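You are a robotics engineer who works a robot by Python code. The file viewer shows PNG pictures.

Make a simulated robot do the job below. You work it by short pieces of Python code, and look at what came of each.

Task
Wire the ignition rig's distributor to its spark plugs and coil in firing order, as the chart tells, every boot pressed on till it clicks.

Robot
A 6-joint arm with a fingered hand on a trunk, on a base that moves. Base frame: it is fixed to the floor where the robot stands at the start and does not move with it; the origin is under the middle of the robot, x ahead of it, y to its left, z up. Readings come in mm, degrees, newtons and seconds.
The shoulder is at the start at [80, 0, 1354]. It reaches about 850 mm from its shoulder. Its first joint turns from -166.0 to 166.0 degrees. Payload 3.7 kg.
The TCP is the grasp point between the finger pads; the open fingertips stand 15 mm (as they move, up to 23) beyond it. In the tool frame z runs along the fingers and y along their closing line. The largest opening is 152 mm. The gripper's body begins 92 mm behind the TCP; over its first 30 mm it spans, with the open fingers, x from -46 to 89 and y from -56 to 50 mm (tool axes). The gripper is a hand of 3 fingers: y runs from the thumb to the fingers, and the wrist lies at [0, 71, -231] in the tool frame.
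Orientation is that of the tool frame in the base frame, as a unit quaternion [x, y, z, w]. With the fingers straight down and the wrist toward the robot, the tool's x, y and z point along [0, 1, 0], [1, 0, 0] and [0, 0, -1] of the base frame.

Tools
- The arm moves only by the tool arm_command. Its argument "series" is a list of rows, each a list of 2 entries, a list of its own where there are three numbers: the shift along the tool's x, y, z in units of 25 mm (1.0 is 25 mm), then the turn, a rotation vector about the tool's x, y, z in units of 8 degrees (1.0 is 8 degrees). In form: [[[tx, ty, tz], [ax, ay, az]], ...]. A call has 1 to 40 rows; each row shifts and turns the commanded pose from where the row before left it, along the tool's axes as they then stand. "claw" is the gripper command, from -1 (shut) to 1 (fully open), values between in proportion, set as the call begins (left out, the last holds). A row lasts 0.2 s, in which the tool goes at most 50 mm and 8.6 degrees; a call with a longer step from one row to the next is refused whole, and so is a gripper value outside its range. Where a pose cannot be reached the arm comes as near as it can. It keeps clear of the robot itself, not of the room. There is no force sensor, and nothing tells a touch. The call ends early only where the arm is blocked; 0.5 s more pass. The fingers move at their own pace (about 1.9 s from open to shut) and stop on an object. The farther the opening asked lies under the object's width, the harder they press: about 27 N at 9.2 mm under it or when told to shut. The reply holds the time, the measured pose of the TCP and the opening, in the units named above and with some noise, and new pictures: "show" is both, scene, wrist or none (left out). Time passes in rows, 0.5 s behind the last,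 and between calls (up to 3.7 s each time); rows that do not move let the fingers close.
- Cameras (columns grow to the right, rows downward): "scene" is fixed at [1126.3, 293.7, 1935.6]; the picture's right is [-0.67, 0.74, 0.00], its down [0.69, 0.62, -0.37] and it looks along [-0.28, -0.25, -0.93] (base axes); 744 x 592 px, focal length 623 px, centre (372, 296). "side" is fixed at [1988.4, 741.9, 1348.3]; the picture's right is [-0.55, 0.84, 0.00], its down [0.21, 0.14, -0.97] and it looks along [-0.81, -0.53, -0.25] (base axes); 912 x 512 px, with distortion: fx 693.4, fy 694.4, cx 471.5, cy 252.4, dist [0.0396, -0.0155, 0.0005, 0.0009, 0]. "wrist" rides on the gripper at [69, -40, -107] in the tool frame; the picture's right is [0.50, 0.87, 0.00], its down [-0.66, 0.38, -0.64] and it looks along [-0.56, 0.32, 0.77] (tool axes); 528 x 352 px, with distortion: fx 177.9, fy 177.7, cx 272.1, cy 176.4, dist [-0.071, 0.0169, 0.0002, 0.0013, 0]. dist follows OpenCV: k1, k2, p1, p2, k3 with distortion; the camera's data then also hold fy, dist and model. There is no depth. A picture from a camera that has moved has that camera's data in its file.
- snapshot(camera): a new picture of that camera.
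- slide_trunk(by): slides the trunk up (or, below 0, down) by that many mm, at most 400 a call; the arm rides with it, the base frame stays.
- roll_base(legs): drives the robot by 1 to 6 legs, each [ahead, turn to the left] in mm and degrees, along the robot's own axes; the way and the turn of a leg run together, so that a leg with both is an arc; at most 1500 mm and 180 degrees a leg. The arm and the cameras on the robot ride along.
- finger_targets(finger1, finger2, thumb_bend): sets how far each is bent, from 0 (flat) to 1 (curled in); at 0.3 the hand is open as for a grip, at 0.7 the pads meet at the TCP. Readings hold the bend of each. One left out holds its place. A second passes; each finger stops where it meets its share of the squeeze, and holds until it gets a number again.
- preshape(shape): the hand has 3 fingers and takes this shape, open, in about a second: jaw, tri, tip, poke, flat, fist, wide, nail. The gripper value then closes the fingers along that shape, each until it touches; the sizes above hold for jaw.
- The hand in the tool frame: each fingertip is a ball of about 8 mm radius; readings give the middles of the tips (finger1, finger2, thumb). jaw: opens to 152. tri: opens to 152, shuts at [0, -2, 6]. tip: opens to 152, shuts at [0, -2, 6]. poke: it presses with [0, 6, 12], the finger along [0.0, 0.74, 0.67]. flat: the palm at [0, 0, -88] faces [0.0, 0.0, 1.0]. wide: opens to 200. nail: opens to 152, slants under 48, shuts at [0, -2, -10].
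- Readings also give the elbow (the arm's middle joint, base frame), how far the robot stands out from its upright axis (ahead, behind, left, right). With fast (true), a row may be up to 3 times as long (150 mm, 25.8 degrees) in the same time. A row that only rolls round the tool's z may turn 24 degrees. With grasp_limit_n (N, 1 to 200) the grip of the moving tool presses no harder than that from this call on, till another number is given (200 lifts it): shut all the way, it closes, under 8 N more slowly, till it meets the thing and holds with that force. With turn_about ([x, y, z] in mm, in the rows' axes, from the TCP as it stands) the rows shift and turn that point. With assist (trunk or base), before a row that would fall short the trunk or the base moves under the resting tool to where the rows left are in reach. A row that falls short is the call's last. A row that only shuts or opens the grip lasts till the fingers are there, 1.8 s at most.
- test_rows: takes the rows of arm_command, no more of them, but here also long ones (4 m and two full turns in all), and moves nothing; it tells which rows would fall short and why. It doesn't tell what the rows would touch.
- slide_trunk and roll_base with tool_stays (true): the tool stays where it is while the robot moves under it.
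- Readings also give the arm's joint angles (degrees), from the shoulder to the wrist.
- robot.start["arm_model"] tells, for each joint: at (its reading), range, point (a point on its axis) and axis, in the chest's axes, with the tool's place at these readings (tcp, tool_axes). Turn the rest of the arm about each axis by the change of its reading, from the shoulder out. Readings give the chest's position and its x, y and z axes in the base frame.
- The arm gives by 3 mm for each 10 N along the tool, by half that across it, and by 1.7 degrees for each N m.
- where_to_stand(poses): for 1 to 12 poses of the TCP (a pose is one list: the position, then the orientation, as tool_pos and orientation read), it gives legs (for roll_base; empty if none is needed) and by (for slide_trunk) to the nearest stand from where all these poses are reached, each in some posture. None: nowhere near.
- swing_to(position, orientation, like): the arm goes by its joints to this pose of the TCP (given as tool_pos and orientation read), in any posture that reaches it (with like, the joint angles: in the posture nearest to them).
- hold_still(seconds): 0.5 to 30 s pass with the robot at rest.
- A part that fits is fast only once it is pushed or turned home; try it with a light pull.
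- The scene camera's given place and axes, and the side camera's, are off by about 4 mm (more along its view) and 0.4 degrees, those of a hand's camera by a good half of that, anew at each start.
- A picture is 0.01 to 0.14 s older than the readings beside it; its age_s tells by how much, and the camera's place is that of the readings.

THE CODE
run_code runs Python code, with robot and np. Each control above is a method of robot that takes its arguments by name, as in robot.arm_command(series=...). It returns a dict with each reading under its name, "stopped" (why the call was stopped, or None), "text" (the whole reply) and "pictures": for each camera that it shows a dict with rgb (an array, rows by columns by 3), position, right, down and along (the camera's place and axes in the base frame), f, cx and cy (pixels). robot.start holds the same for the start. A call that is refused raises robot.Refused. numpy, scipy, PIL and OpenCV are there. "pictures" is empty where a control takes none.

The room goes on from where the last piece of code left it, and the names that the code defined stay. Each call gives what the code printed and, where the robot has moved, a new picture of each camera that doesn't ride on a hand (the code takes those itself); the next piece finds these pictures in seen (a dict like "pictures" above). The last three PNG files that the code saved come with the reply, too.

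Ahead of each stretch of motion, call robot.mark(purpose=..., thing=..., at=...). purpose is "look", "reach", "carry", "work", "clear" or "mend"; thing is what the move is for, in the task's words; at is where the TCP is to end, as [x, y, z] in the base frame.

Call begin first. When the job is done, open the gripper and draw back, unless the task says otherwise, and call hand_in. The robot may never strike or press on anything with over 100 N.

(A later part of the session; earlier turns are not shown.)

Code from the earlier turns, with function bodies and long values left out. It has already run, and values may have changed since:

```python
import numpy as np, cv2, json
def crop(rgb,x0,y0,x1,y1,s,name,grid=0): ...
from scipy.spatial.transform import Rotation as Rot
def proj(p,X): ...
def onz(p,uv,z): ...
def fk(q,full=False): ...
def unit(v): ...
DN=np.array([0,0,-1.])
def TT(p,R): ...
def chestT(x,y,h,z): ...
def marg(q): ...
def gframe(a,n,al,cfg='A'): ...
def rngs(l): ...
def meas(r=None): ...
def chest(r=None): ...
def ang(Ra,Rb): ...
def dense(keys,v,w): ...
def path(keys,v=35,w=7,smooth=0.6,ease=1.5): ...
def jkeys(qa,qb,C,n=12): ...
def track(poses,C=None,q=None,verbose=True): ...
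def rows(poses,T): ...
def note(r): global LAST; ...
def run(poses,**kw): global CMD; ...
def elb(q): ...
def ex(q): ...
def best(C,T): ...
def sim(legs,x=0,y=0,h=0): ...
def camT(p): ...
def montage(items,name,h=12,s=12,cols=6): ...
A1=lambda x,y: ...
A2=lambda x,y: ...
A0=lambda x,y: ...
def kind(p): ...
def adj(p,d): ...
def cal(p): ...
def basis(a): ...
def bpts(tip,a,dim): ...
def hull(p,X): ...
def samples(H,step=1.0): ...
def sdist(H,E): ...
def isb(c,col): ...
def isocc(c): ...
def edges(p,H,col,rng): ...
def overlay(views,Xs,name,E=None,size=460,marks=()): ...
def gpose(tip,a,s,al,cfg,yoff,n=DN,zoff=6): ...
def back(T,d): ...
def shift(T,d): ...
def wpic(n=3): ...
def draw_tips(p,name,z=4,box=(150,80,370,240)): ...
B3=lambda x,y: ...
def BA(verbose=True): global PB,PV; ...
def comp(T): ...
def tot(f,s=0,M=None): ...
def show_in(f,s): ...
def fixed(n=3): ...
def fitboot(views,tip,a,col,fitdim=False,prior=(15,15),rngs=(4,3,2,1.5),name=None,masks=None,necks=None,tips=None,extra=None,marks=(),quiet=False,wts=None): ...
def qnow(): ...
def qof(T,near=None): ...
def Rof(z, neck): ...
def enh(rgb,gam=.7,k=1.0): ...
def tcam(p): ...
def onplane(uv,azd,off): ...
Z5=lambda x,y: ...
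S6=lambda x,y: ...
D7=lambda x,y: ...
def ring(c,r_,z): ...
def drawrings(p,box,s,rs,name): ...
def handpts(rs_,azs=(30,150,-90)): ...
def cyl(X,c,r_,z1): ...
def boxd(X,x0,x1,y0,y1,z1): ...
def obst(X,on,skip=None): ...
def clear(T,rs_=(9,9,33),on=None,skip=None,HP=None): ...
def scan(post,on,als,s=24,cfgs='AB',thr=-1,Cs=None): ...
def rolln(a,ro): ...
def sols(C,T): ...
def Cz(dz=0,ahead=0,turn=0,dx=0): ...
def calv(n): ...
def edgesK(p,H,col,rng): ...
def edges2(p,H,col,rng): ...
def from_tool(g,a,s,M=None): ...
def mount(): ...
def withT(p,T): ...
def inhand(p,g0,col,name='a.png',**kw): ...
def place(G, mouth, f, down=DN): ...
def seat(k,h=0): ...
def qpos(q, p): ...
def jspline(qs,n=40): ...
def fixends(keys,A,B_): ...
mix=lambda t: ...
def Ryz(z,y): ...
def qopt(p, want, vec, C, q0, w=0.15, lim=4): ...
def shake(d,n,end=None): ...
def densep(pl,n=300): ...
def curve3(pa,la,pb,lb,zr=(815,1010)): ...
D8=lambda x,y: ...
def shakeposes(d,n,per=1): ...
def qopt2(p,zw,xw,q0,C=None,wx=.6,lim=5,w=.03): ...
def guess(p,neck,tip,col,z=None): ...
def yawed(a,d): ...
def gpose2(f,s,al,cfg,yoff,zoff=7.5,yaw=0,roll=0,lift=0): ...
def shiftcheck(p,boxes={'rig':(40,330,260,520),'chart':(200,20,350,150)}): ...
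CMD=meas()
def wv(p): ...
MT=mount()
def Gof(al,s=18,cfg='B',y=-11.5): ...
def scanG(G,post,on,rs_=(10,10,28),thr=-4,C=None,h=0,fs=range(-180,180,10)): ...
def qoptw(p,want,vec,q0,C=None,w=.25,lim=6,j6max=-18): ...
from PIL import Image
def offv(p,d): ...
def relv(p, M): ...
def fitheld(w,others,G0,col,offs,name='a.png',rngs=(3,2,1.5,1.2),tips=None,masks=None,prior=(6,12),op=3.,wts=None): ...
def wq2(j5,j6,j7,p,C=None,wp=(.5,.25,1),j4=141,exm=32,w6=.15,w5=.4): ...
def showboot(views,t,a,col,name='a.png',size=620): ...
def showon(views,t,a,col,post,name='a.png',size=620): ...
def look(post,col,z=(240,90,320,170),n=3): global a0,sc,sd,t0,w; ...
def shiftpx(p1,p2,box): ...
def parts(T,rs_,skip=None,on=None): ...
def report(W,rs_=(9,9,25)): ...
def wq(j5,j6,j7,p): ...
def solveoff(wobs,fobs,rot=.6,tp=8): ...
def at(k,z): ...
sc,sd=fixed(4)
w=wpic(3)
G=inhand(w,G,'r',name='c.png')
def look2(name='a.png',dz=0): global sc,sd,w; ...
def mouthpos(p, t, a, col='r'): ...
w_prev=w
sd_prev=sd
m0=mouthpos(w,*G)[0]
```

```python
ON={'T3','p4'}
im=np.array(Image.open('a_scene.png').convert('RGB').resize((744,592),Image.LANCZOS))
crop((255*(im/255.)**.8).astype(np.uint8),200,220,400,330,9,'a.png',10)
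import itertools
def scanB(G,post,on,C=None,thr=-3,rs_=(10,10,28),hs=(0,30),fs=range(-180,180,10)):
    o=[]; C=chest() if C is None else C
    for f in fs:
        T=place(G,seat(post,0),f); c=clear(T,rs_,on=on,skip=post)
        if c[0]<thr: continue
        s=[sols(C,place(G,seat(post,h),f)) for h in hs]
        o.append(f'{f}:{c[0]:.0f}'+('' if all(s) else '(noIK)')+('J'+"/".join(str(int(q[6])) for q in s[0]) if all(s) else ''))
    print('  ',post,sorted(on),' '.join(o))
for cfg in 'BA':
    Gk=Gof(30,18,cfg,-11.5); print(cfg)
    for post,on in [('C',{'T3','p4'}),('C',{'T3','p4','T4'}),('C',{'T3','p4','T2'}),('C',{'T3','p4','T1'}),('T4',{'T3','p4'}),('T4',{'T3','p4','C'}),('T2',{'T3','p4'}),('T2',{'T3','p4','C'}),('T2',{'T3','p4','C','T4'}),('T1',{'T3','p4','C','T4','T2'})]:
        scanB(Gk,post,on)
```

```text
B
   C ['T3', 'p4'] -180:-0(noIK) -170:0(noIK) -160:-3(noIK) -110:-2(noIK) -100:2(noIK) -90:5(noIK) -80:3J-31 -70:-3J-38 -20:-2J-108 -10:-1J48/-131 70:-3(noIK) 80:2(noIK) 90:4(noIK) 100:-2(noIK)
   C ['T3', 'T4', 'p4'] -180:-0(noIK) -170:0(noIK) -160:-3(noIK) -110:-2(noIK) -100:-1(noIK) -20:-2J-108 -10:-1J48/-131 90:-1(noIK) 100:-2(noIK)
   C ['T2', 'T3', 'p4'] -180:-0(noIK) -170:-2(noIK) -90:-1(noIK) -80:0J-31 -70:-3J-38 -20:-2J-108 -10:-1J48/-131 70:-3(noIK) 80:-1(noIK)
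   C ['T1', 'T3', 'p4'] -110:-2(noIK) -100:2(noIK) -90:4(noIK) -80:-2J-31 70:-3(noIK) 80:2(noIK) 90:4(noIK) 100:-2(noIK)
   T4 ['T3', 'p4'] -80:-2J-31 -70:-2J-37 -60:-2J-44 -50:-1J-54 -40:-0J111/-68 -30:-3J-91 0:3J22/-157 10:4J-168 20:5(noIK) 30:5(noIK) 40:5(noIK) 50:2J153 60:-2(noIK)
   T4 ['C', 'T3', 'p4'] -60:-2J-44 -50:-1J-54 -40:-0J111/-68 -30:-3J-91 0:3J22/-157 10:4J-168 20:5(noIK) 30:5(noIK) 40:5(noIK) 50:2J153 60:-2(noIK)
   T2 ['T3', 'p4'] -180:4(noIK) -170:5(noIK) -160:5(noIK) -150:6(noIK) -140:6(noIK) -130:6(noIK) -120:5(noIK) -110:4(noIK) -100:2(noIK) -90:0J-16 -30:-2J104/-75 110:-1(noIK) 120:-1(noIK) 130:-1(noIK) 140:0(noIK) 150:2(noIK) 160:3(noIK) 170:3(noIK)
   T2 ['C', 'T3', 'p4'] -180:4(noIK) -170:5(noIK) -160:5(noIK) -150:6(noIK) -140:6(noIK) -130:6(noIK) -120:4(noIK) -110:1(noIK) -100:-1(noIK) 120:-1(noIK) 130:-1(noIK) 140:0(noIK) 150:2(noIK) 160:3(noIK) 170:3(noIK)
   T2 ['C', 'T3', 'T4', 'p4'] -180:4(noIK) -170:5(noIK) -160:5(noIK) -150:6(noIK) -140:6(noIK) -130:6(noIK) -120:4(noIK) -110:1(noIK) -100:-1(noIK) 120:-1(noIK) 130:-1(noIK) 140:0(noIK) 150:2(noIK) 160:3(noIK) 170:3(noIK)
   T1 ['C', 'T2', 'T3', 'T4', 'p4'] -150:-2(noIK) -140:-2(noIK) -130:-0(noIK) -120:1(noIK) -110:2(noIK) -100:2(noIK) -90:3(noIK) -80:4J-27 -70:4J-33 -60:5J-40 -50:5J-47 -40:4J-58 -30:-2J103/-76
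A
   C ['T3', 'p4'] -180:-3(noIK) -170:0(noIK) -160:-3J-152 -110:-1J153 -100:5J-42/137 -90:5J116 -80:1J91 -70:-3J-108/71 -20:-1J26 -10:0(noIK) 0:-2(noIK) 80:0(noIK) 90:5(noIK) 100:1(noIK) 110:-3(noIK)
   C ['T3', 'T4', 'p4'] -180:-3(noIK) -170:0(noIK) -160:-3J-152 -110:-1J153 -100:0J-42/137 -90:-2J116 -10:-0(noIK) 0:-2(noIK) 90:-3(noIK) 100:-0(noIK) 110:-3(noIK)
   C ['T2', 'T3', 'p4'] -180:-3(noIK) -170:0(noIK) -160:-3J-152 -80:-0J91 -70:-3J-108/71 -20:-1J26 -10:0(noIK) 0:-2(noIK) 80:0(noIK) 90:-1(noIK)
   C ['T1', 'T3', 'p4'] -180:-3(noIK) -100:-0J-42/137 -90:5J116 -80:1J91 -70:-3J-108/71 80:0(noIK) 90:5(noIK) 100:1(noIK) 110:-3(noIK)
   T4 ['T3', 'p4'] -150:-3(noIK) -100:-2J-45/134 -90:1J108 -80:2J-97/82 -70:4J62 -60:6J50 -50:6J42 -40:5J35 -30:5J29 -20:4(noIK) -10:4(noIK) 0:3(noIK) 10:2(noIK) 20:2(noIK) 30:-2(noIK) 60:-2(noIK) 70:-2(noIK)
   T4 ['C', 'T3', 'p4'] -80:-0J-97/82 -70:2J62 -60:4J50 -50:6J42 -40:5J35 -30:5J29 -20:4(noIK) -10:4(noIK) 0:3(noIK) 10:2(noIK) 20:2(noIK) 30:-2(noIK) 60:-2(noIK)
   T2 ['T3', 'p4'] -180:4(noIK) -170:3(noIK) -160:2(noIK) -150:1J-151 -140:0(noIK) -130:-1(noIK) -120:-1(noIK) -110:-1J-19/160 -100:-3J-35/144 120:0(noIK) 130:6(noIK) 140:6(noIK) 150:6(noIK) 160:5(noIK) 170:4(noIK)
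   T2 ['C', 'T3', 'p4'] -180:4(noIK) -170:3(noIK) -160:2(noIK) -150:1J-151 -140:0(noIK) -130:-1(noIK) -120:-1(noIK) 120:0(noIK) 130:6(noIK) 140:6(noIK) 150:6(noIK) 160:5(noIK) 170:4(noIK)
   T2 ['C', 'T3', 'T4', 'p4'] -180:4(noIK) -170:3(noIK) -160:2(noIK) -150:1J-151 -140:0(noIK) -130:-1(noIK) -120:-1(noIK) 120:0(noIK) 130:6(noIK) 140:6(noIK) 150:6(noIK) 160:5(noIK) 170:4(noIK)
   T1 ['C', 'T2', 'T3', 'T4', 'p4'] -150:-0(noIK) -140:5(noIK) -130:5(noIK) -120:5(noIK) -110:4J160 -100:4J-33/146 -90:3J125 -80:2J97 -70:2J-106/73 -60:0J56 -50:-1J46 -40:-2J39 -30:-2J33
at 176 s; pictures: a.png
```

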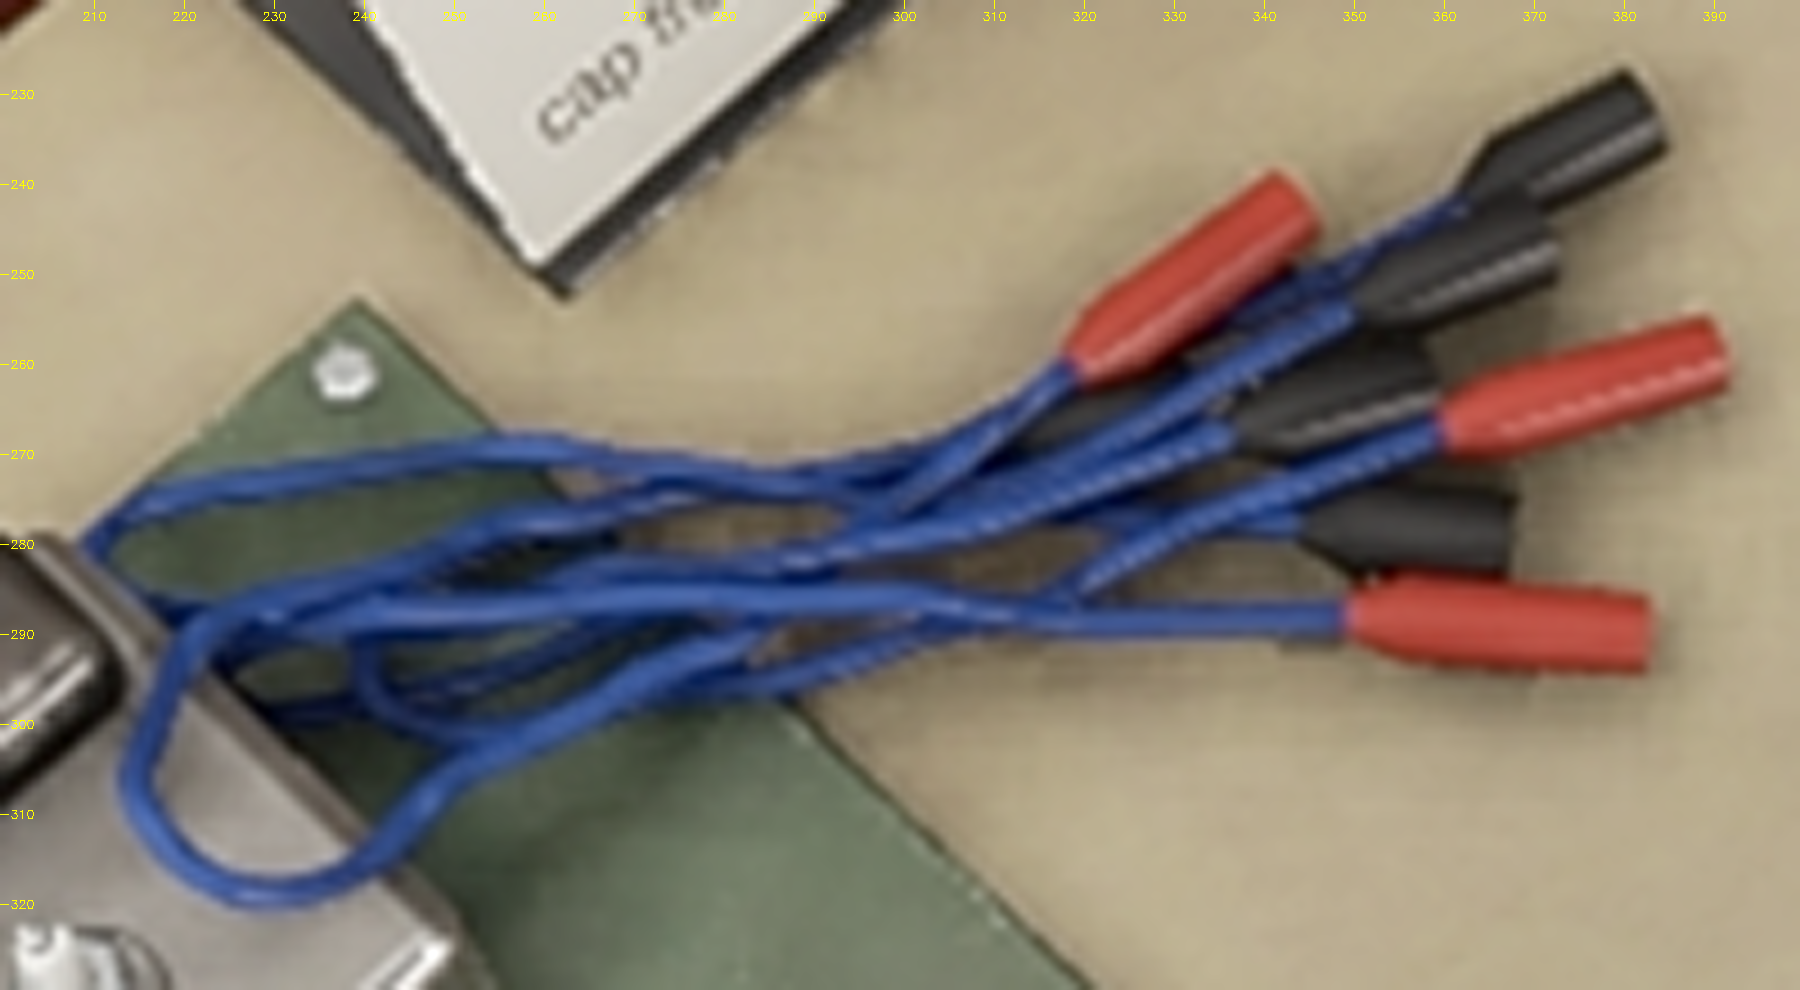

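```python
BP=np.array([onz(sc,uv,z) for uv,z in [((230,318),915),((212,280),835),((240,292),840),((265,280),840),((290,280),840),((315,272),840),((340,262),840),((365,265),835),((365,288),830),((372,238),830)]]); print(BP)
hm=np.zeros((352,528),np.uint8)
cv2.fillPoly(hm,[np.array([(108,290),(118,160),(125,140),(200,122),(238,118),(238,150),(190,178),(190,270),(258,270),(262,160),(275,138),(315,136),(365,152),(420,270),(445,300),(480,352),(75,352)])],1)
def vis(T):
    v=withT(w,T@MT); uv=proj(v,BP); dep=(BP-v['position'])@v['along']; ok=(dep>20)&(uv[:,0]>4)&(uv[:,0]<524)&(uv[:,1]>4)&(uv[:,1]<348)
    ok&=np.array([o and hm[int(u[1]),int(u[0])]==0 for o,u in zip(ok,uv)]); return ''.join('X' if o else '.' for o in ok),np.round(np.linalg.norm(BP-v['position'],axis=1)[[2,4,6]]).tolist(),v['position']
q0=qnow(); C=chest()
for j5,j6,j7 in [(149,45,100),(120,20,100),(90,0,100),(60,-25,100),(30,-50,100),(0,-70,100),(-20,-80,100),(0,-80,60),(0,-80,20),(0,-80,-20),(0,-80,-60),(0,-80,140)]:
    for p in [(880,-40,960),(860,-100,960),(800,-100,960)]:
        q=wq(j5,j6,j7,p); T=C@fk(q); print((j5,j6,j7),p,np.round(q[[0,1,3]]),'z',np.round(T[:3,2],1),vis(T),clear(T,(9,9,40)))
```

```text
[[1026.3 -131.4  915. ]
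 [ 988.8 -247.4  835. ]
 [ 970.4 -187.3  840. ]
 [ 921.2 -170.1  840. ]
 [ 889.  -134.8  840. ]
 [ 844.9 -111.1  840. ]
 [ 797.2  -90.2  840. ]
 [ 767.7  -51.7  835. ]
 [ 801.7  -20.5  830. ]
 [ 713.5  -82.8  830. ]]
(149, 45, 100) (880, -40, 960) [  4.  -8. 117.] z [ 0.3 -0.8 -0.5] ('.XXXXX....', [325.0, 247.0, 194.0], array([802.3,  66.7, 953.4])) (81.5, 'coilbody', 'f1')
(149, 45, 100) (860, -100, 960) [  6.   2. 107.] z [ 0.2 -0.8 -0.5] ('.XXXXX....', [293.0, 211.0, 152.0], array([785.6,   9.1, 954.1])) (114.9, 'table', 'cam')
(149, 45, 100) (800, -100, 960) [ 13.   4. 105.] z [ 0.1 -0.9 -0.5] ('XXXXXXX...', [330.0, 242.0, 167.0], array([738.3,  16.8, 954.4])) (115.3, 'table', 'cam')
(120, 20, 100) (880, -40, 960) [  3. -11. 112.] z [ 0.1 -0.9 -0.5] ('.XXXXX....', [335.0, 259.0, 206.0], array([789.1,  51.3, 989.4])) (79.2, 'coilbody', 'f2')
(120, 20, 100) (860, -100, 960) [  5.  -1. 102.] z [ 0.1 -0.9 -0.5] ('...XXX....', [308.0, 229.0, 173.0], array([772.2,  -5.7, 989.3])) (97.0, 'coilbody', 'wrist')
(120, 20, 100) (800, -100, 960) [ 11.   0. 100.] z [ 0.  -0.9 -0.5] ('.....XXX..', [346.0, 263.0, 191.0], array([723.3,   3.6, 989.5])) (112.7, 'table', 'f1')
(90, 0, 100) (880, -40, 960) [  6. -12. 110.] z [ 0.  -0.9 -0.5] ('XXXXXXXXX.', [341.0, 274.0, 234.0], array([ 803.3,   34.8, 1037.3])) (60.5, 'coilbody', 'f2')
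(90, 0, 100) (860, -100, 960) [  7.  -2. 100.] z [ 0.  -0.9 -0.5] ('X....XXXX.', [316.0, 249.0, 209.0], array([ 785.4,  -22.9, 1037.2])) (97.7, 'coilbody', 'palm')
(90, 0, 100) (800, -100, 960) [14. -0. 99.] z [-0.1 -0.9 -0.5] ('X......XXX', [352.0, 278.0, 220.0], array([ 734.4,  -15.2, 1037.3])) (121.9, 'table', 'f1')
(60, -25, 100) (880, -40, 960) [ 10. -10. 114.] z [-0.1 -0.8 -0.6] ('.X.XXXXXXX', [333.0, 282.0, 262.0], array([ 845.4,   11. , 1076.9])) (61.6, 'coilbody', 'f2')
(60, -25, 100) (860, -100, 960) [ 11.   0. 104.] z [-0.1 -0.8 -0.6] ('..XX...X.X', [310.0, 260.0, 242.0], array([ 826.4,  -48.6, 1077.1])) (94.1, 'coilbody', 'palm')
(60, -25, 100) (800, -100, 960) [ 17.   2. 102.] z [-0.2 -0.8 -0.6] ('..XXX....X', [340.0, 279.0, 243.0], array([ 772.2,  -45.4, 1077.2])) (119.4, 'table', 'f2')
(30, -50, 100) (880, -40, 960) [  5.  -5. 120.] z [-0.3 -0.7 -0.6] ('XXXXXX...X', [307.0, 275.0, 281.0], array([ 909.1,  -15. , 1086.5])) (72.2, 'coilbody', 'f2')
(30, -50, 100) (860, -100, 960) [  7.   6. 108.] z [-0.3 -0.7 -0.6] ('XX..X.....', [282.0, 253.0, 264.0], array([ 889.7,  -77.7, 1086.9])) (94.4, 'coilbody', 'palm')
(30, -50, 100) (800, -100, 960) [ 13.   7. 106.] z [-0.4 -0.7 -0.6] ('.XX..X....', [302.0, 259.0, 250.0], array([ 831.9,  -81.7, 1087. ])) (118.7, 'table', 'f2')
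(0, -70, 100) (880, -40, 960) [ -8.   2. 118.] z [-0.6 -0.6 -0.6] ('..XXXXX.X.', [265.0, 252.0, 282.0], array([ 967.3,  -38.6, 1059.2])) (47.2, 'coil', 'palm')
(0, -70, 100) (860, -100, 960) [ -5.  14. 104.] z [-0.6 -0.5 -0.6] ('..XX..X.X.', [234.0, 228.0, 266.0], array([ 947.6, -107.3, 1058.7])) (81.2, 'block', 'th')
(0, -70, 100) (800, -100, 960) [  2.  15. 102.] z [-0.6 -0.5 -0.6] ('...XX.XXXX', [244.0, 219.0, 238.0], array([ 886.2, -118.2, 1058.6])) (116.8, 'table', 'th')
(-20, -80, 100) (880, -40, 960) [-17.   8. 108.] z [-0.7 -0.5 -0.4] ('....XXXXXX', [228.0, 226.0, 272.0], array([ 994.8,  -55.3, 1023.8])) (25.8, 'coil', 'palm')
(-20, -80, 100) (860, -100, 960) [-12.  21.  91.] z [-0.8 -0.4 -0.5] ('...XX..XXX', [189.0, 199.0, 255.0], array([ 974.4, -128.5, 1019.8])) (69.0, 'block', 'th')
(-20, -80, 100) (800, -100, 960) [-6. 23. 88.] z [-0.8 -0.3 -0.5] ('....X..X..', [194.0, 180.0, 218.0], array([ 910.3, -142.7, 1019. ])) (102.9, 'coil', 'palm')
(0, -80, 60) (880, -40, 960) [ -6.  -0. 118.] z [-0.5 -0.8 -0.4] ('...XXX.XXX', [255.0, 242.0, 276.0], array([ 995.6,    2.1, 1008.4])) (27.4, 'coil', 'palm')
(0, -80, 60) (860, -100, 960) [ -3.  11. 106.] z [-0.5 -0.8 -0.4] ('...XX..X.X', [209.0, 203.0, 249.0], array([ 977.7,  -65.5, 1009.2])) (59.2, 'coilbody', 'palm')
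(0, -80, 60) (800, -100, 960) [  3.  12. 104.] z [-0.6 -0.7 -0.4] ('....XX...X', [207.0, 181.0, 210.0], array([ 920.9,  -79.6, 1009.4])) (99.0, 'coilbody', 'palm')
(0, -80, 20) (880, -40, 960) [ -0.  -4. 119.] z [-0.2 -0.9 -0.3] ('...XXX....', [269.0, 240.0, 259.0], array([975.7,  51.1, 964.4])) (-1.9, 'coil', 'cam')
(0, -80, 20) (860, -100, 960) [  2.   6. 108.] z [-0.2 -0.9 -0.3] ('....XX..X.', [215.0, 189.0, 219.0], array([959.2, -12.9, 965.9])) (30.7, 'coilbody', 'cam')
(0, -80, 20) (800, -100, 960) [  9.   8. 106.] z [-0.3 -0.9 -0.3] ('.....XXXX.', [215.0, 169.0, 181.0], array([908.5, -24.7, 966.3])) (68.2, 'coilbody', 'cam')
(0, -80, -20) (880, -40, 960) [  8.  -4. 119.] z [ 0.1 -1.  -0.3] ('.XXXXXXXXX', [291.0, 241.0, 236.0], array([924.3,  82.6, 938.1])) (39.5, 'coilbody', 'cam')
(0, -80, -20) (860, -100, 960) [  9.   6. 108.] z [ 0.1 -1.  -0.3] ('....XXXX.X', [240.0, 187.0, 186.0], array([907.3,  21.8, 940.2])) (43.7, 'coilbody', 'cam')
(0, -80, -20) (800, -100, 960) [ 16.   8. 106.] z [-0.  -1.  -0.3] ('......XX.X', [252.0, 183.0, 159.0], array([860.6,  15.9, 940.8])) (84.5, 'table', 'th')
(0, -80, -60) (880, -40, 960) [ 14.  -0. 118.] z [ 0.4 -0.8 -0.4] ('XXXXXXXX..', [313.0, 245.0, 211.0], array([855.8,  87.9, 936.8])) (72.1, 'coilbody', 'f1')
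(0, -80, -60) (860, -100, 960) [ 15.  11. 106.] z [ 0.4 -0.8 -0.4] ('XXXXXXX...', [273.0, 199.0, 161.0], array([837.4,  28.7, 940.4])) (101.6, 'table', 'th')
(0, -80, -60) (800, -100, 960) [ 21.  12. 104.] z [ 0.3 -0.9 -0.4] ('XXXX.....X', [299.0, 217.0, 158.0], array([791.7,  30.6, 941.2])) (101.6, 'table', 'th')
(0, -80, 140) (880, -40, 960) [ -4.  14. 114.] z [-0.4 -0.3 -0.9] ('XXXXXXXXXX', [279.0, 252.0, 265.0], array([ 895.8,  -78.7, 1085.4])) (70.1, 'coilbody', 'f2')
(0, -80, 140) (860, -100, 960) [-1. 27. 95.] z [-0.4 -0.2 -0.9] ('XXXX.XXX.X', [262.0, 242.0, 260.0], array([ 874.3, -151.9, 1080.7])) (113.4, 'cover', 'th')
(0, -80, 140) (800, -100, 960) [ 6. 29. 92.] z [-0.4 -0.1 -0.9] ('XXX...X..X', [291.0, 254.0, 249.0], array([ 808.1, -155.9, 1079.5])) (123.7, 'chart', 'th')
at 176 s; pictures: none, as the robot has not moved
```

```python
zt=CMD[:3,2]; yt=CMD[:3,1]; hb=unit([zt[0],zt[1],0])
K1=shift(CMD,yt*4-hb*14+[0,0,5]); K2=shift(CMD,yt*3-hb*40+[-8,0,18])
qv=wq(149,45,100,(835,-85,940)); q2=[q for q in sols(C,K2) if q[6]>0][0]; qm=wq(149,46,100,(940,-85,975))
keys=[CMD,K1]+fixends(jspline([q2,qm,qv],30),K2,C@fk(qv)); ps=path(keys,v=34,w=7,ease=2,smooth=.35); ok,ms,qq=track(ps)
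cl=[clear(shift(T,[6,-3,0]),(9,9,40)) for T in ps]; print(cl); t=robot.test_rows(series=rows(ps,CMD))['text']; print(t,vis(ps[-1]))
if ok and t.startswith('every') and min(c[0] for c in cl[1:])>4:
    robot.mark(purpose="clear",thing="red boot on plug 4",at=K2[:3,3].round().tolist())
    r=robot.finger_targets(finger1=.68,finger2=.68,thumb_bend=.54); note(r)
    robot.mark(purpose="reach",thing="next lead in the bundle",at=ps[-1][:3,3].round().tolist())
    r=run(ps); sc,sd=fixed(3); w=wpic(4); W1_=w; Image.fromarray((255*(w['rgb']/255.)**.8).astype(np.uint8)).resize((1848,1232),Image.LANCZOS).save('c.png')
```

```text
rows 10 maxstep 5.7 minmarg 8.6 end [  9.1   0.8   0.  106.1 149.   45.  100. ]
[(-0.5, 'p4', 'f2'), (14.3, 'p4', 'f2'), (37.5, 'p4', 'f2'), (44.8, 'coilbody', 'f1'), (51.9, 'coilbody', 'f1'), (67.7, 'coilbody', 'f1'), (85.6, 'coilbody', 'f1'), (105.6, 'coilbody', 'f1'), (99.7, 'table', 'f1'), (97.0, 'table', 'f1')]
every row is in reach
fingertips at the last pose, as now bent (base frame): [[841.0, -88.0, 928.0], [845.0, -97.0, 944.0], [817.0, -101.0, 935.0]] ('.XXXXX....', [312.0, 226.0, 157.0], array([766.3,  27.9, 938.1]))
t 177.7 pos [1064.9, -124.9, 961.9] dev [ 0.1 -1.8 -0.2] ang [ 0.  -0.1 -0.4] q [-14.5, 9.8, 0.0, 97.4, 150.1, 42.8, 101.0] stopped None
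t 180.1 pos [836.2, -88.2, 940.5] dev [ 1.2 -3.2  0.5] ang [-0.2 -0.   0.3] q [9.2, 1.0, 0.0, 105.6, 149.2, 44.5, 99.9] stopped None
at 180 s; pictures: scene, side, c.png
```

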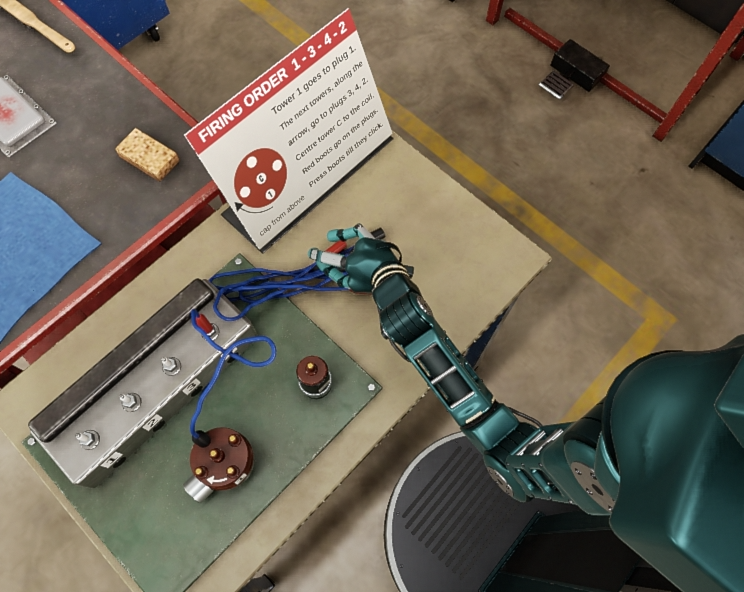

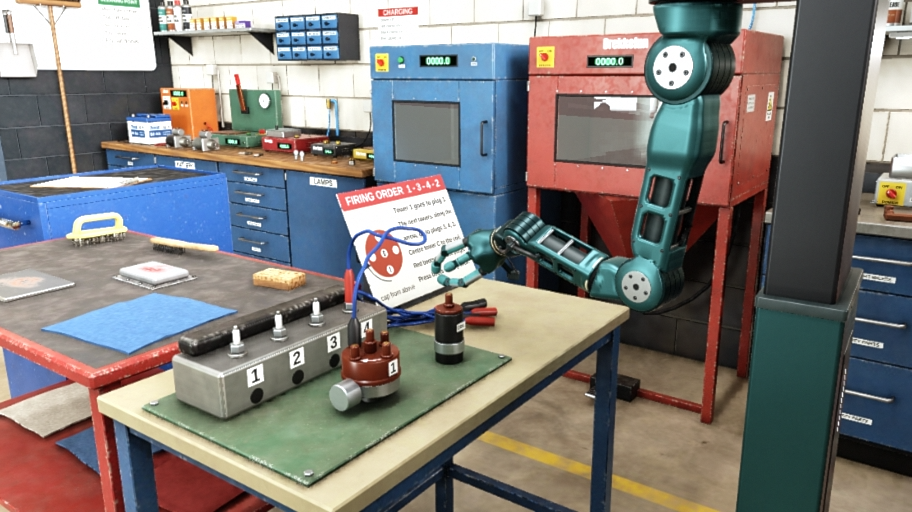

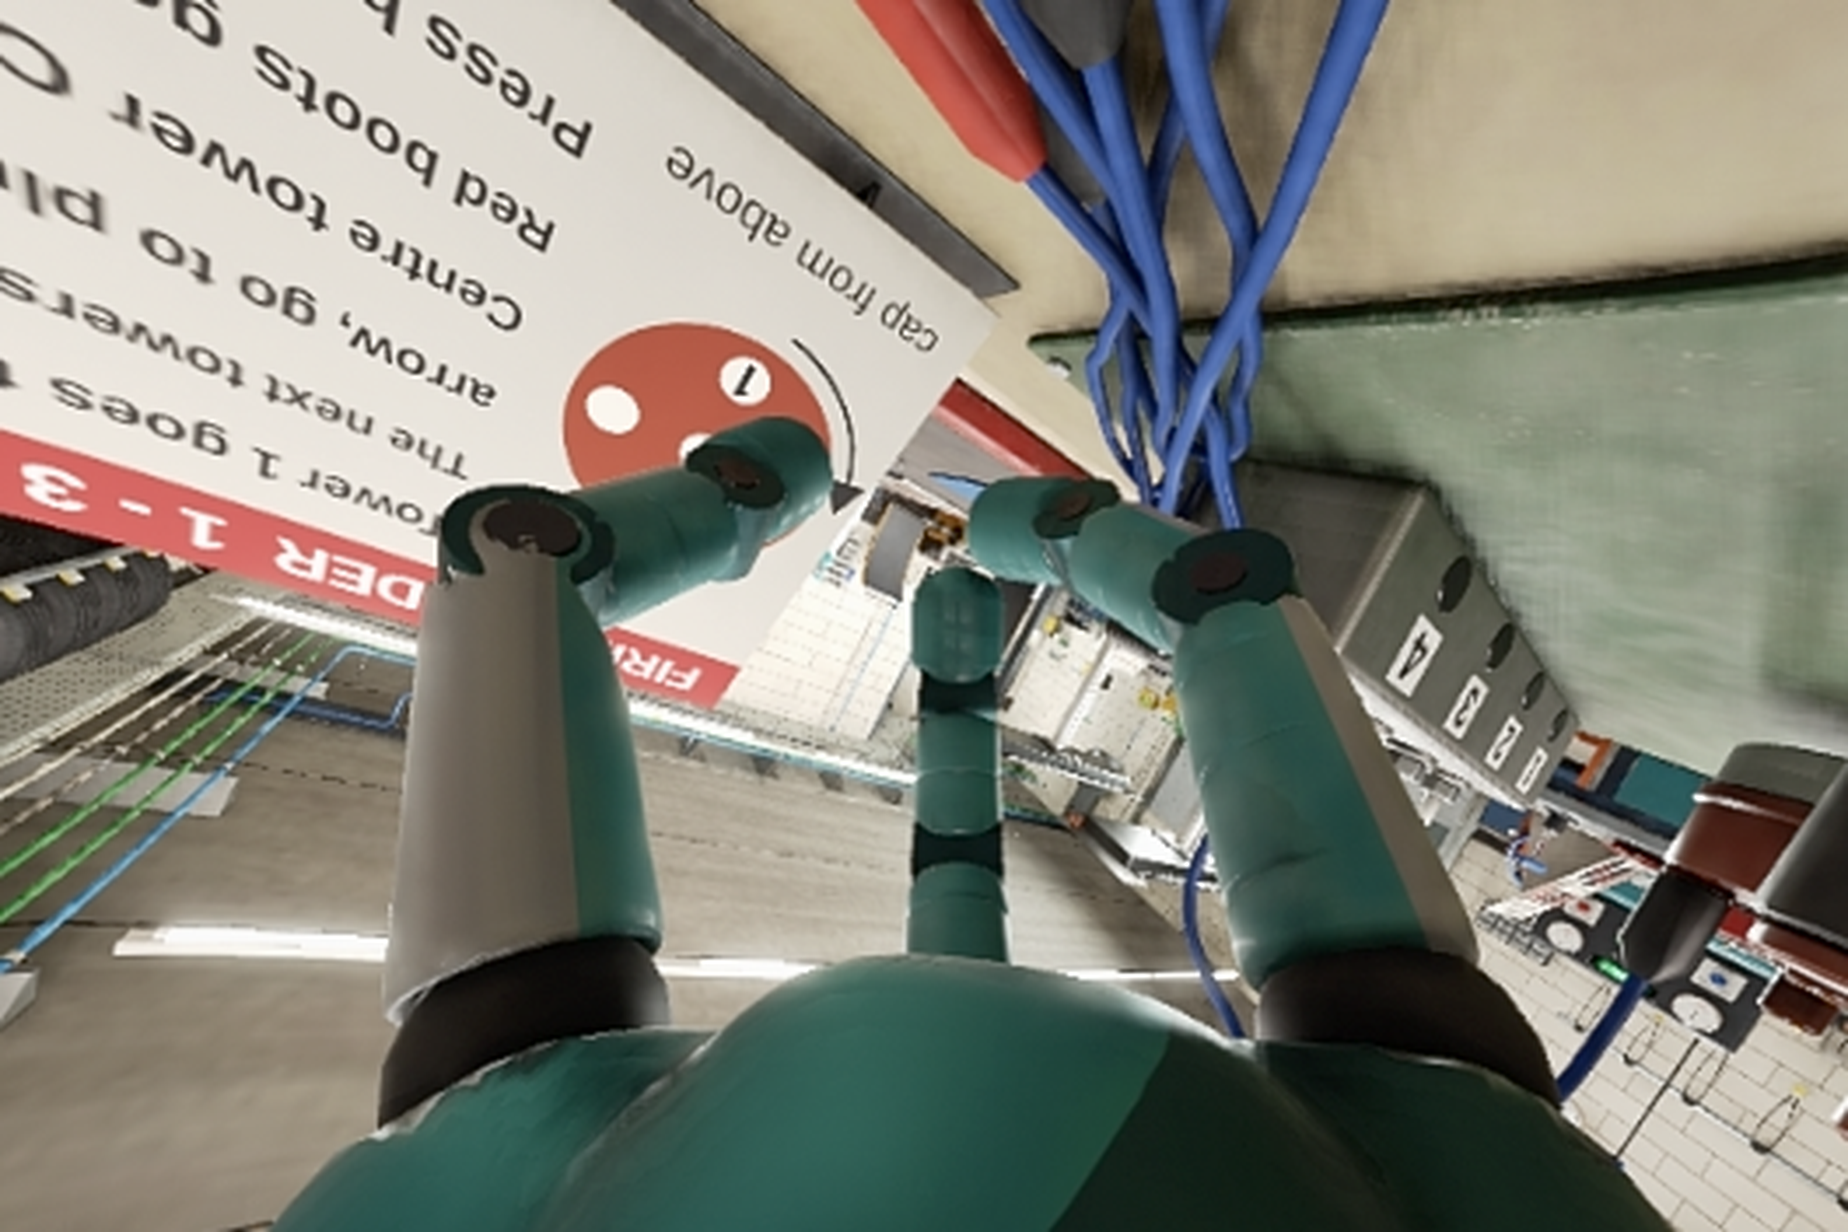

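```python
sc,sd=fixed(8); w=wpic(8); W1_=w
g=lambda im,e=.75:(255*(im/255.)**e).astype(np.uint8)
crop(g(w['rgb']),285,30,385,160,10,'a.png',10); crop(g(sc['rgb']),200,255,320,330,14,'b.png',10); crop(g(sd['rgb']),345,280,450,335,16,'c.png',10)
```

```text
at 180 s; pictures: a.png, b.png, c.png
```

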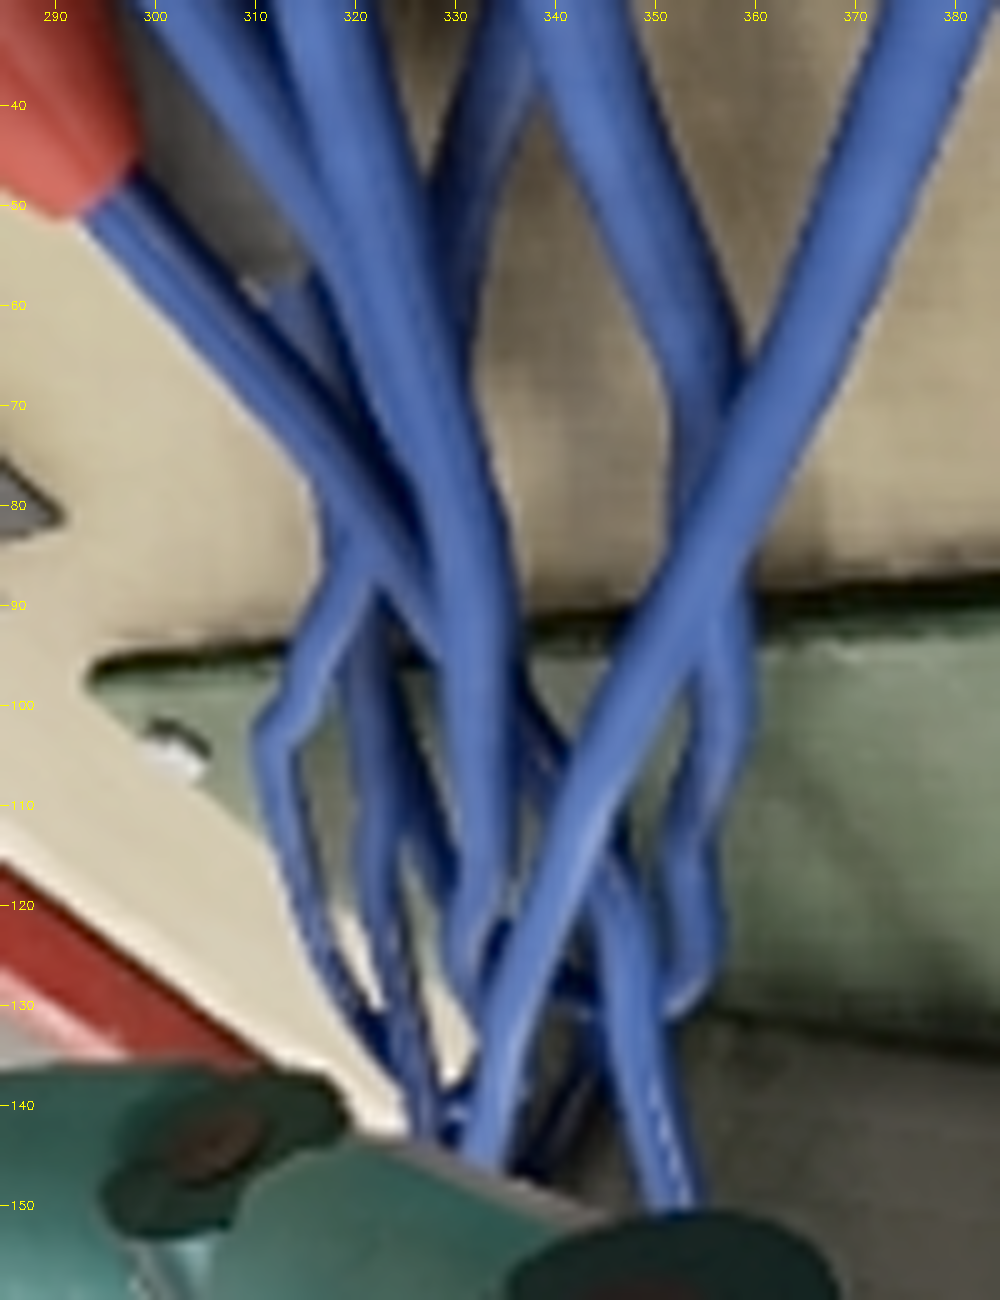

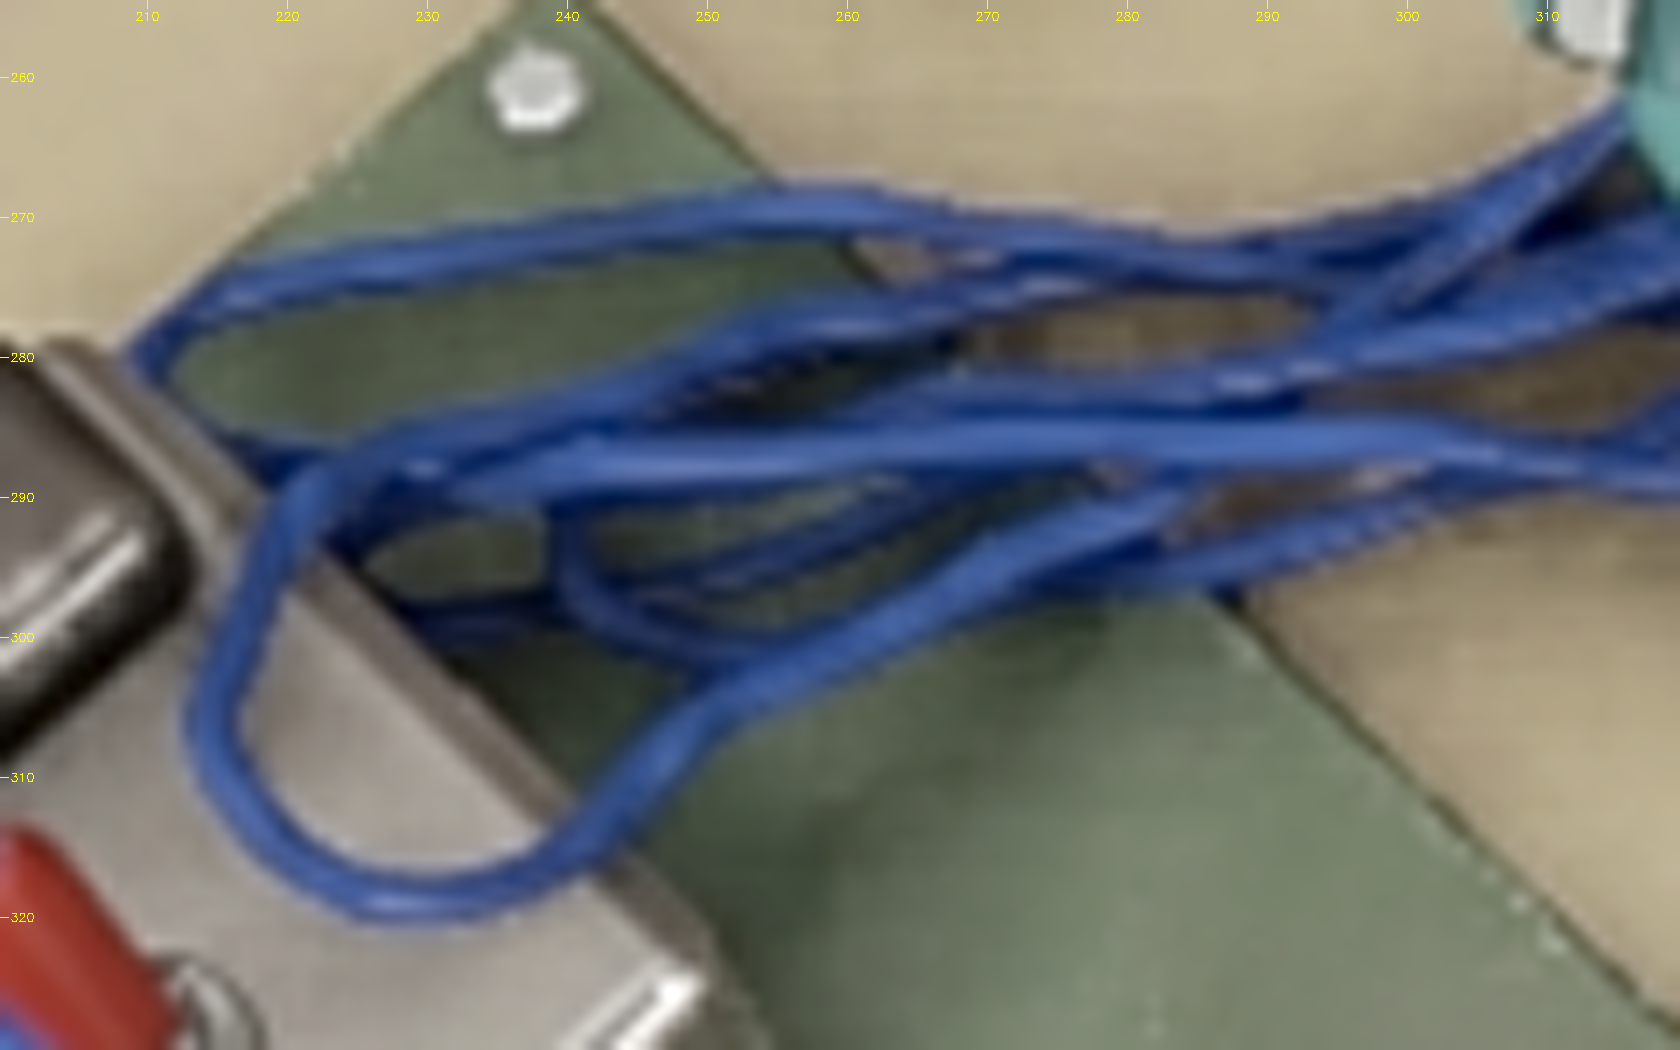

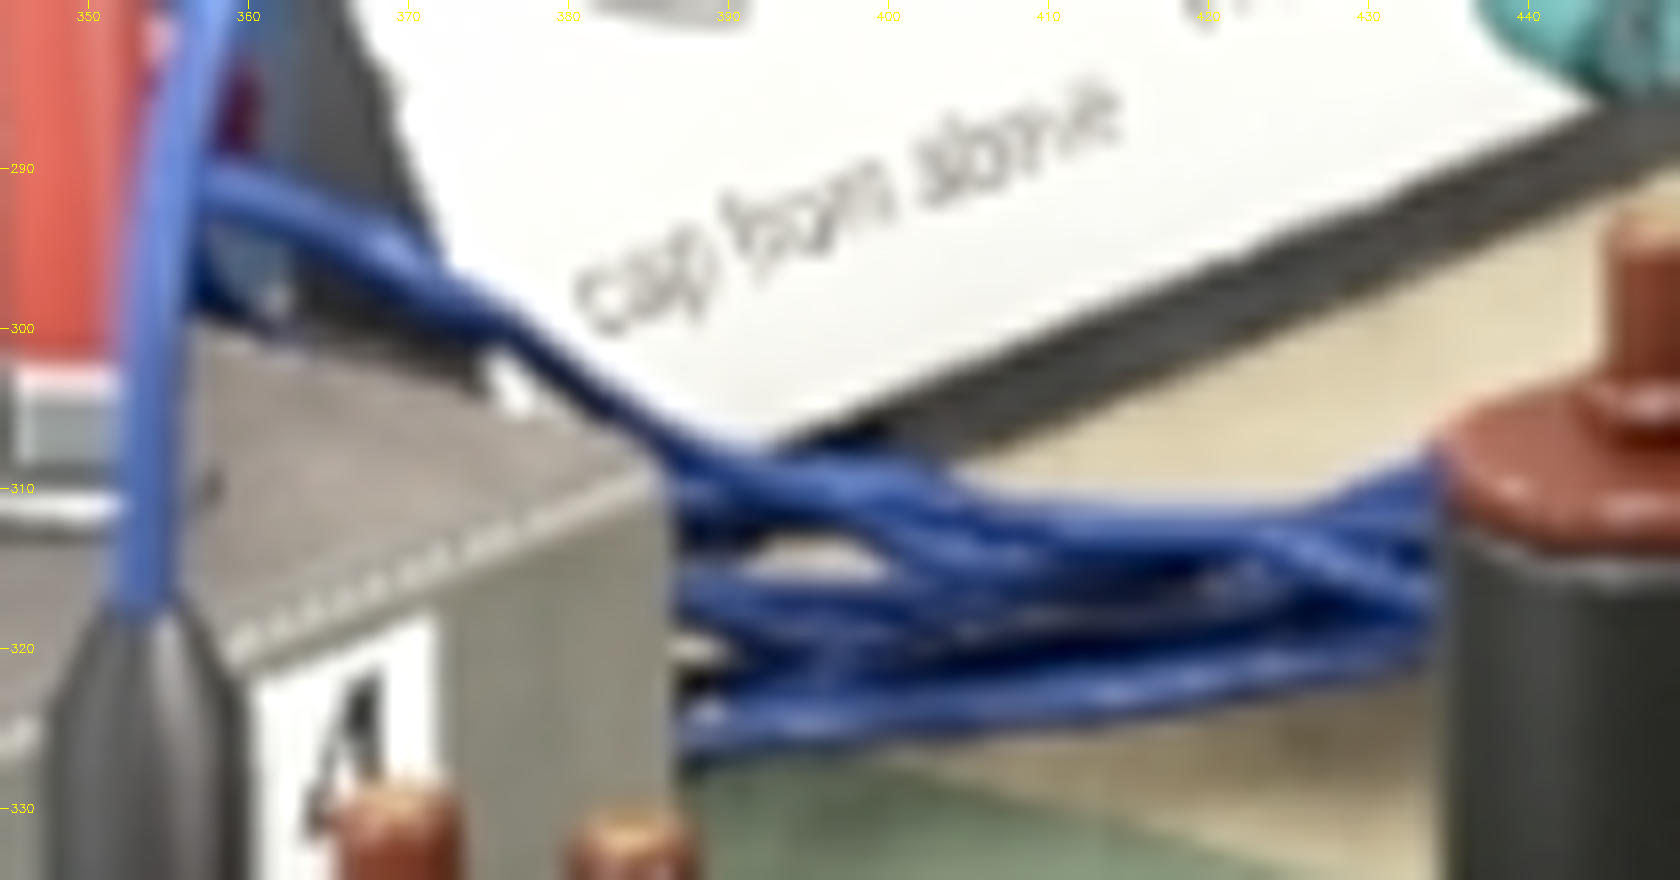

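```python
Bs=[(283,290),(275,293),(266,297),(257,302),(250,305.5),(245.5,310.5),(241,315),(235,318.3),(228,319),(220,316.5),(215,309),(215.5,301),(219,292),(224,287.5),(235,284.5),(245,281.5),(256,277.5)]
Wc=[(337,103),(343,113),(347,121),(347,130),(349,138),(352,150)]
Sd=[(350,292),(357,291),(363,293),(368,295),(373,298),(378,301.5),(383,305.5),(388,309),(394,310.5),(399,312),(403,314.5),(408,316),(415,317)]
def dpoly(P_,poly):
    poly=np.array(poly,float); A,B_=poly[:-1],poly[1:]; d=B_-A; t=np.clip(((P_[:,None]-A)*d).sum(2)/(d*d).sum(1),0,1); return np.linalg.norm(P_[:,None]-A-t[...,None]*d,axis=2).min(1)
zs=np.arange(826,960,1.)
for uv in Bs:
    X=np.array([onz(sc,uv,z) for z in zs]); d1=dpoly(proj(wv(w),X),Wc); d2=dpoly(proj(sd,X),Sd); print(uv,'wrist',X[d1.argmin()],round(d1.min(),1),'side',X[d2.argmin()],round(d2.min(),1))
A1=[(310,287),(295,286),(280,286),(265,286.5),(250,287.5),(238,288)]; WA=[(378,30),(364,66),(355,86),(344,107),(338,122),(334,135),(333,146)]
for uv in A1:
    X=np.array([onz(sc,uv,z) for z in zs]); d1=dpoly(proj(wv(w),X),WA); print('A1',uv,X[d1.argmin()],round(d1.min(),1))
```

```text
(283, 290) wrist [ 918.7 -117.9  871. ] 0.0 side [ 915.9 -123.3  857. ] 0.0
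(275, 293) wrist [ 933.2 -123.7  873. ] 0.1 side [ 932.1 -126.1  867. ] 0.1
(266, 297) wrist [ 950.8 -127.9  879. ] 0.1 side [ 950.6 -128.3  878. ] 0.1
(257, 302) wrist [ 968.  -134.5  875. ] 3.7 side [ 969.8 -129.7  887. ] 0.1
(250, 305.5) wrist [ 980.7 -141.1  870. ] 6.0 side [ 984.7 -129.2  899. ] 0.1
(245.5, 310.5) wrist [ 992.3 -142.1  865. ] 11.0 side [ 997.7 -124.5  908. ] 0.1
(241, 315) wrist [1003.4 -143.4  861. ] 15.1 side [1009.8 -120.9  916. ] 0.1
(235, 318.3) wrist [1014.8 -148.5  857. ] 16.9 side [1022. -120.  926.] 0.1
(228, 319) wrist [1024.1 -158.3  854. ] 15.1 side [1031.8 -124.6  934. ] 0.1
(220, 316.5) wrist [1030.6 -173.2  853. ] 9.5 side [1038.3 -135.9  939. ] 0.1
(215, 309) wrist [1027.1 -189.6  856. ] 0.1 side [1034.8 -152.7  938. ] 0.1
(215.5, 301) wrist [1012.6 -214.5  826. ] 2.5 side [1023.6 -165.7  932. ] 0.2
(219, 292) wrist [ 995.5 -223.3  826. ] 11.3 side [1007.6 -176.   927. ] 0.1
(224, 287.5) wrist [ 982.7 -223.1  826. ] 13.4 side [ 995.2 -178.6  921. ] 0.0
(235, 284.5) wrist [ 964.2 -212.   826. ] 12.2 side [ 976.6 -173.5  910. ] 0.0
(245, 281.5) wrist [ 946.8 -202.4  826. ] 11.1 side [ 958.1 -171.3  895. ] 0.2
(256, 277.5) wrist [ 926.8 -192.3  827. ] 12.9 side [ 935.7 -170.7  876. ] 0.2
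A1 (310, 287) [875.5 -93.5 848. ] 0.1
A1 (295, 286) [ 894.2 -114.   853. ] 0.1
A1 (280, 286) [ 913.8 -133.7  856. ] 0.1
A1 (265, 286.5) [ 933.8 -152.9  858. ] 0.0
A1 (250, 287.5) [ 954.1 -172.2  858. ] 0.0
A1 (238, 288) [ 972.3 -180.8  874. ] 0.1
at 180 s; pictures: none, as the robot has not moved
```

```python
Pc=np.array([972,-130,889.]); dS=unit([.85,0,.52]); q0=qnow()
BL=np.array([(935.7,-170.7,876),(958,-171,895),(976.6,-173.5,910),(995,-178.6,921),(1007.6,-176,927),(1023.6,-165.7,932),(1034.8,-152.7,938)]); 
OT=np.array([(894,-114,853),(914,-134,856),(934,-153,858),(954,-172,858),(972,-181,874),(925,-118,831),(945,-135,831),(965,-160,833),(975,-180,840)])
def dens(P_,n=6): return np.vstack([np.linspace(a,b,n) for a,b in zip(P_[:-1],P_[1:])])
def lclear(T,rs_,Ps):
    X=handpts(rs_); P_=X[:,:3]@T[:3,:3].T+T[:3,3]; return round(float((np.linalg.norm(P_[:,None]-Ps[None],axis=2)-X[:,3:4]-3.5).min()),1)
for sg in (-1,1):
    for lean in (0,-15):
        for ro in (0,20,40,55,70):
            x=sg*Rot.from_rotvec([0,np.radians(-lean),0]).apply(dS); n=unit(DN-x*(x@DN)); z=unit(n*np.cos(np.radians(ro))+unit(np.array([0,-1.,0]))*np.sin(np.radians(ro))); R=np.array([x,np.cross(z,x),z]).T
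            T=TT(Pc-R@[0,-15,-7],R); print(sg,lean,ro,np.round(z,2),[np.round(q) for q in sols(C,T)],clear(T,(13,13,36)),lclear(T,(13,13,36),dens(BL)),lclear(T,(13,13,36),np.vstack([dens(OT[:5]),dens(OT[5:])])))
```

```text
-1 0 0 [ 0.5  0.  -0.8] [] (8.5, 'block', 'f2') -5.6 16.1
-1 0 20 [ 0.5 -0.3 -0.8] [array([   5.,   17.,    0.,   82., -150.,   40.,    2.])] (3.1, 'block', 'f2') 3.7 17.5
-1 0 40 [ 0.4 -0.6 -0.7] [array([  -0.,    8.,    0.,   83., -155.,   10.,    6.])] (-2.8, 'block', 'f2') 7.7 20.6
-1 0 55 [ 0.3 -0.8 -0.5] [array([  -6.,    6.,    0.,   74., -147.,  -17.,   -1.])] (-9.6, 'coilbody', 'wrist') 8.0 25.5
-1 0 70 [ 0.2 -0.9 -0.3] [array([ -12.,   10.,    0.,   55., -149.,  -47.,    4.])] (-29.4, 'coilbody', 'wrist') 11.1 21.8
-1 -15 0 [ 0.3  0.  -1. ] [] (3.3, 'block', 'f2') -6.1 16.0
-1 -15 20 [ 0.3 -0.3 -0.9] [] (0.2, 'block', 'f2') 3.9 17.2
-1 -15 40 [ 0.2 -0.6 -0.7] [array([  -5.,    8.,    0.,   85.,  -12.,  -13., -151.])] (-3.5, 'block', 'f2') 8.0 20.8
-1 -15 55 [ 0.2 -0.8 -0.6] [array([ -8.,   6.,   0.,  75.,  38.,  17., 159.]), array([  -8.,    6.,    0.,   75., -142.,  -17.,  -21.])] (-20.2, 'coilbody', 'wrist') 8.4 25.5
-1 -15 70 [ 0.1 -0.9 -0.3] [array([ -12.,   10.,    0.,   55., -156.,  -47.,   -5.])] (-31.0, 'coilbody', 'wrist') 11.4 19.9
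1 0 0 [ 0.5  0.  -0.8] [] (6.6, 'block', 'f1') -3.6 8.6
1 0 20 [ 0.5 -0.3 -0.8] [] (12.6, 'block', 'f1') 1.7 13.9
1 0 40 [ 0.4 -0.6 -0.7] [array([  7.,  32.,   0.,  65.,  32., -99.,  -2.])] (16.7, 'block', 'th') 5.7 18.2
1 0 55 [ 0.3 -0.8 -0.5] [array([  6.,  21.,   0.,  79.,  32., -86.,   1.])] (15.8, 'block', 'th') 6.8 23.7
1 0 70 [ 0.2 -0.9 -0.3] [array([  3.,  12.,   0.,  84.,  31., -67.,   1.])] (12.9, 'block', 'th') 10.3 30.1
1 -15 0 [ 0.3  0.  -1. ] [] (1.3, 'block', 'f1') -3.1 12.9
1 -15 20 [ 0.3 -0.3 -0.9] [array([   1.,   56.,    0.,   26.,   16., -102.,   -3.])] (6.1, 'block', 'f1') 2.7 15.1
1 -15 40 [ 0.2 -0.6 -0.7] [array([   0.,   32.,    0.,   71.,   17., -102.,    4.])] (10.9, 'block', 'f1') 5.5 20.3
1 -15 55 [ 0.2 -0.8 -0.6] [array([ -1.,  21.,   0.,  83.,  15., -88.,   5.])] (14.2, 'block', 'f1') 6.5 25.9
1 -15 70 [ 0.1 -0.9 -0.3] [array([ -3.,  12.,   0.,  88.,  13., -69.,   6.])] (14.9, 'coilbody', 'palm') 10.8 31.2
at 180 s; pictures: none, as the robot has not moved
```

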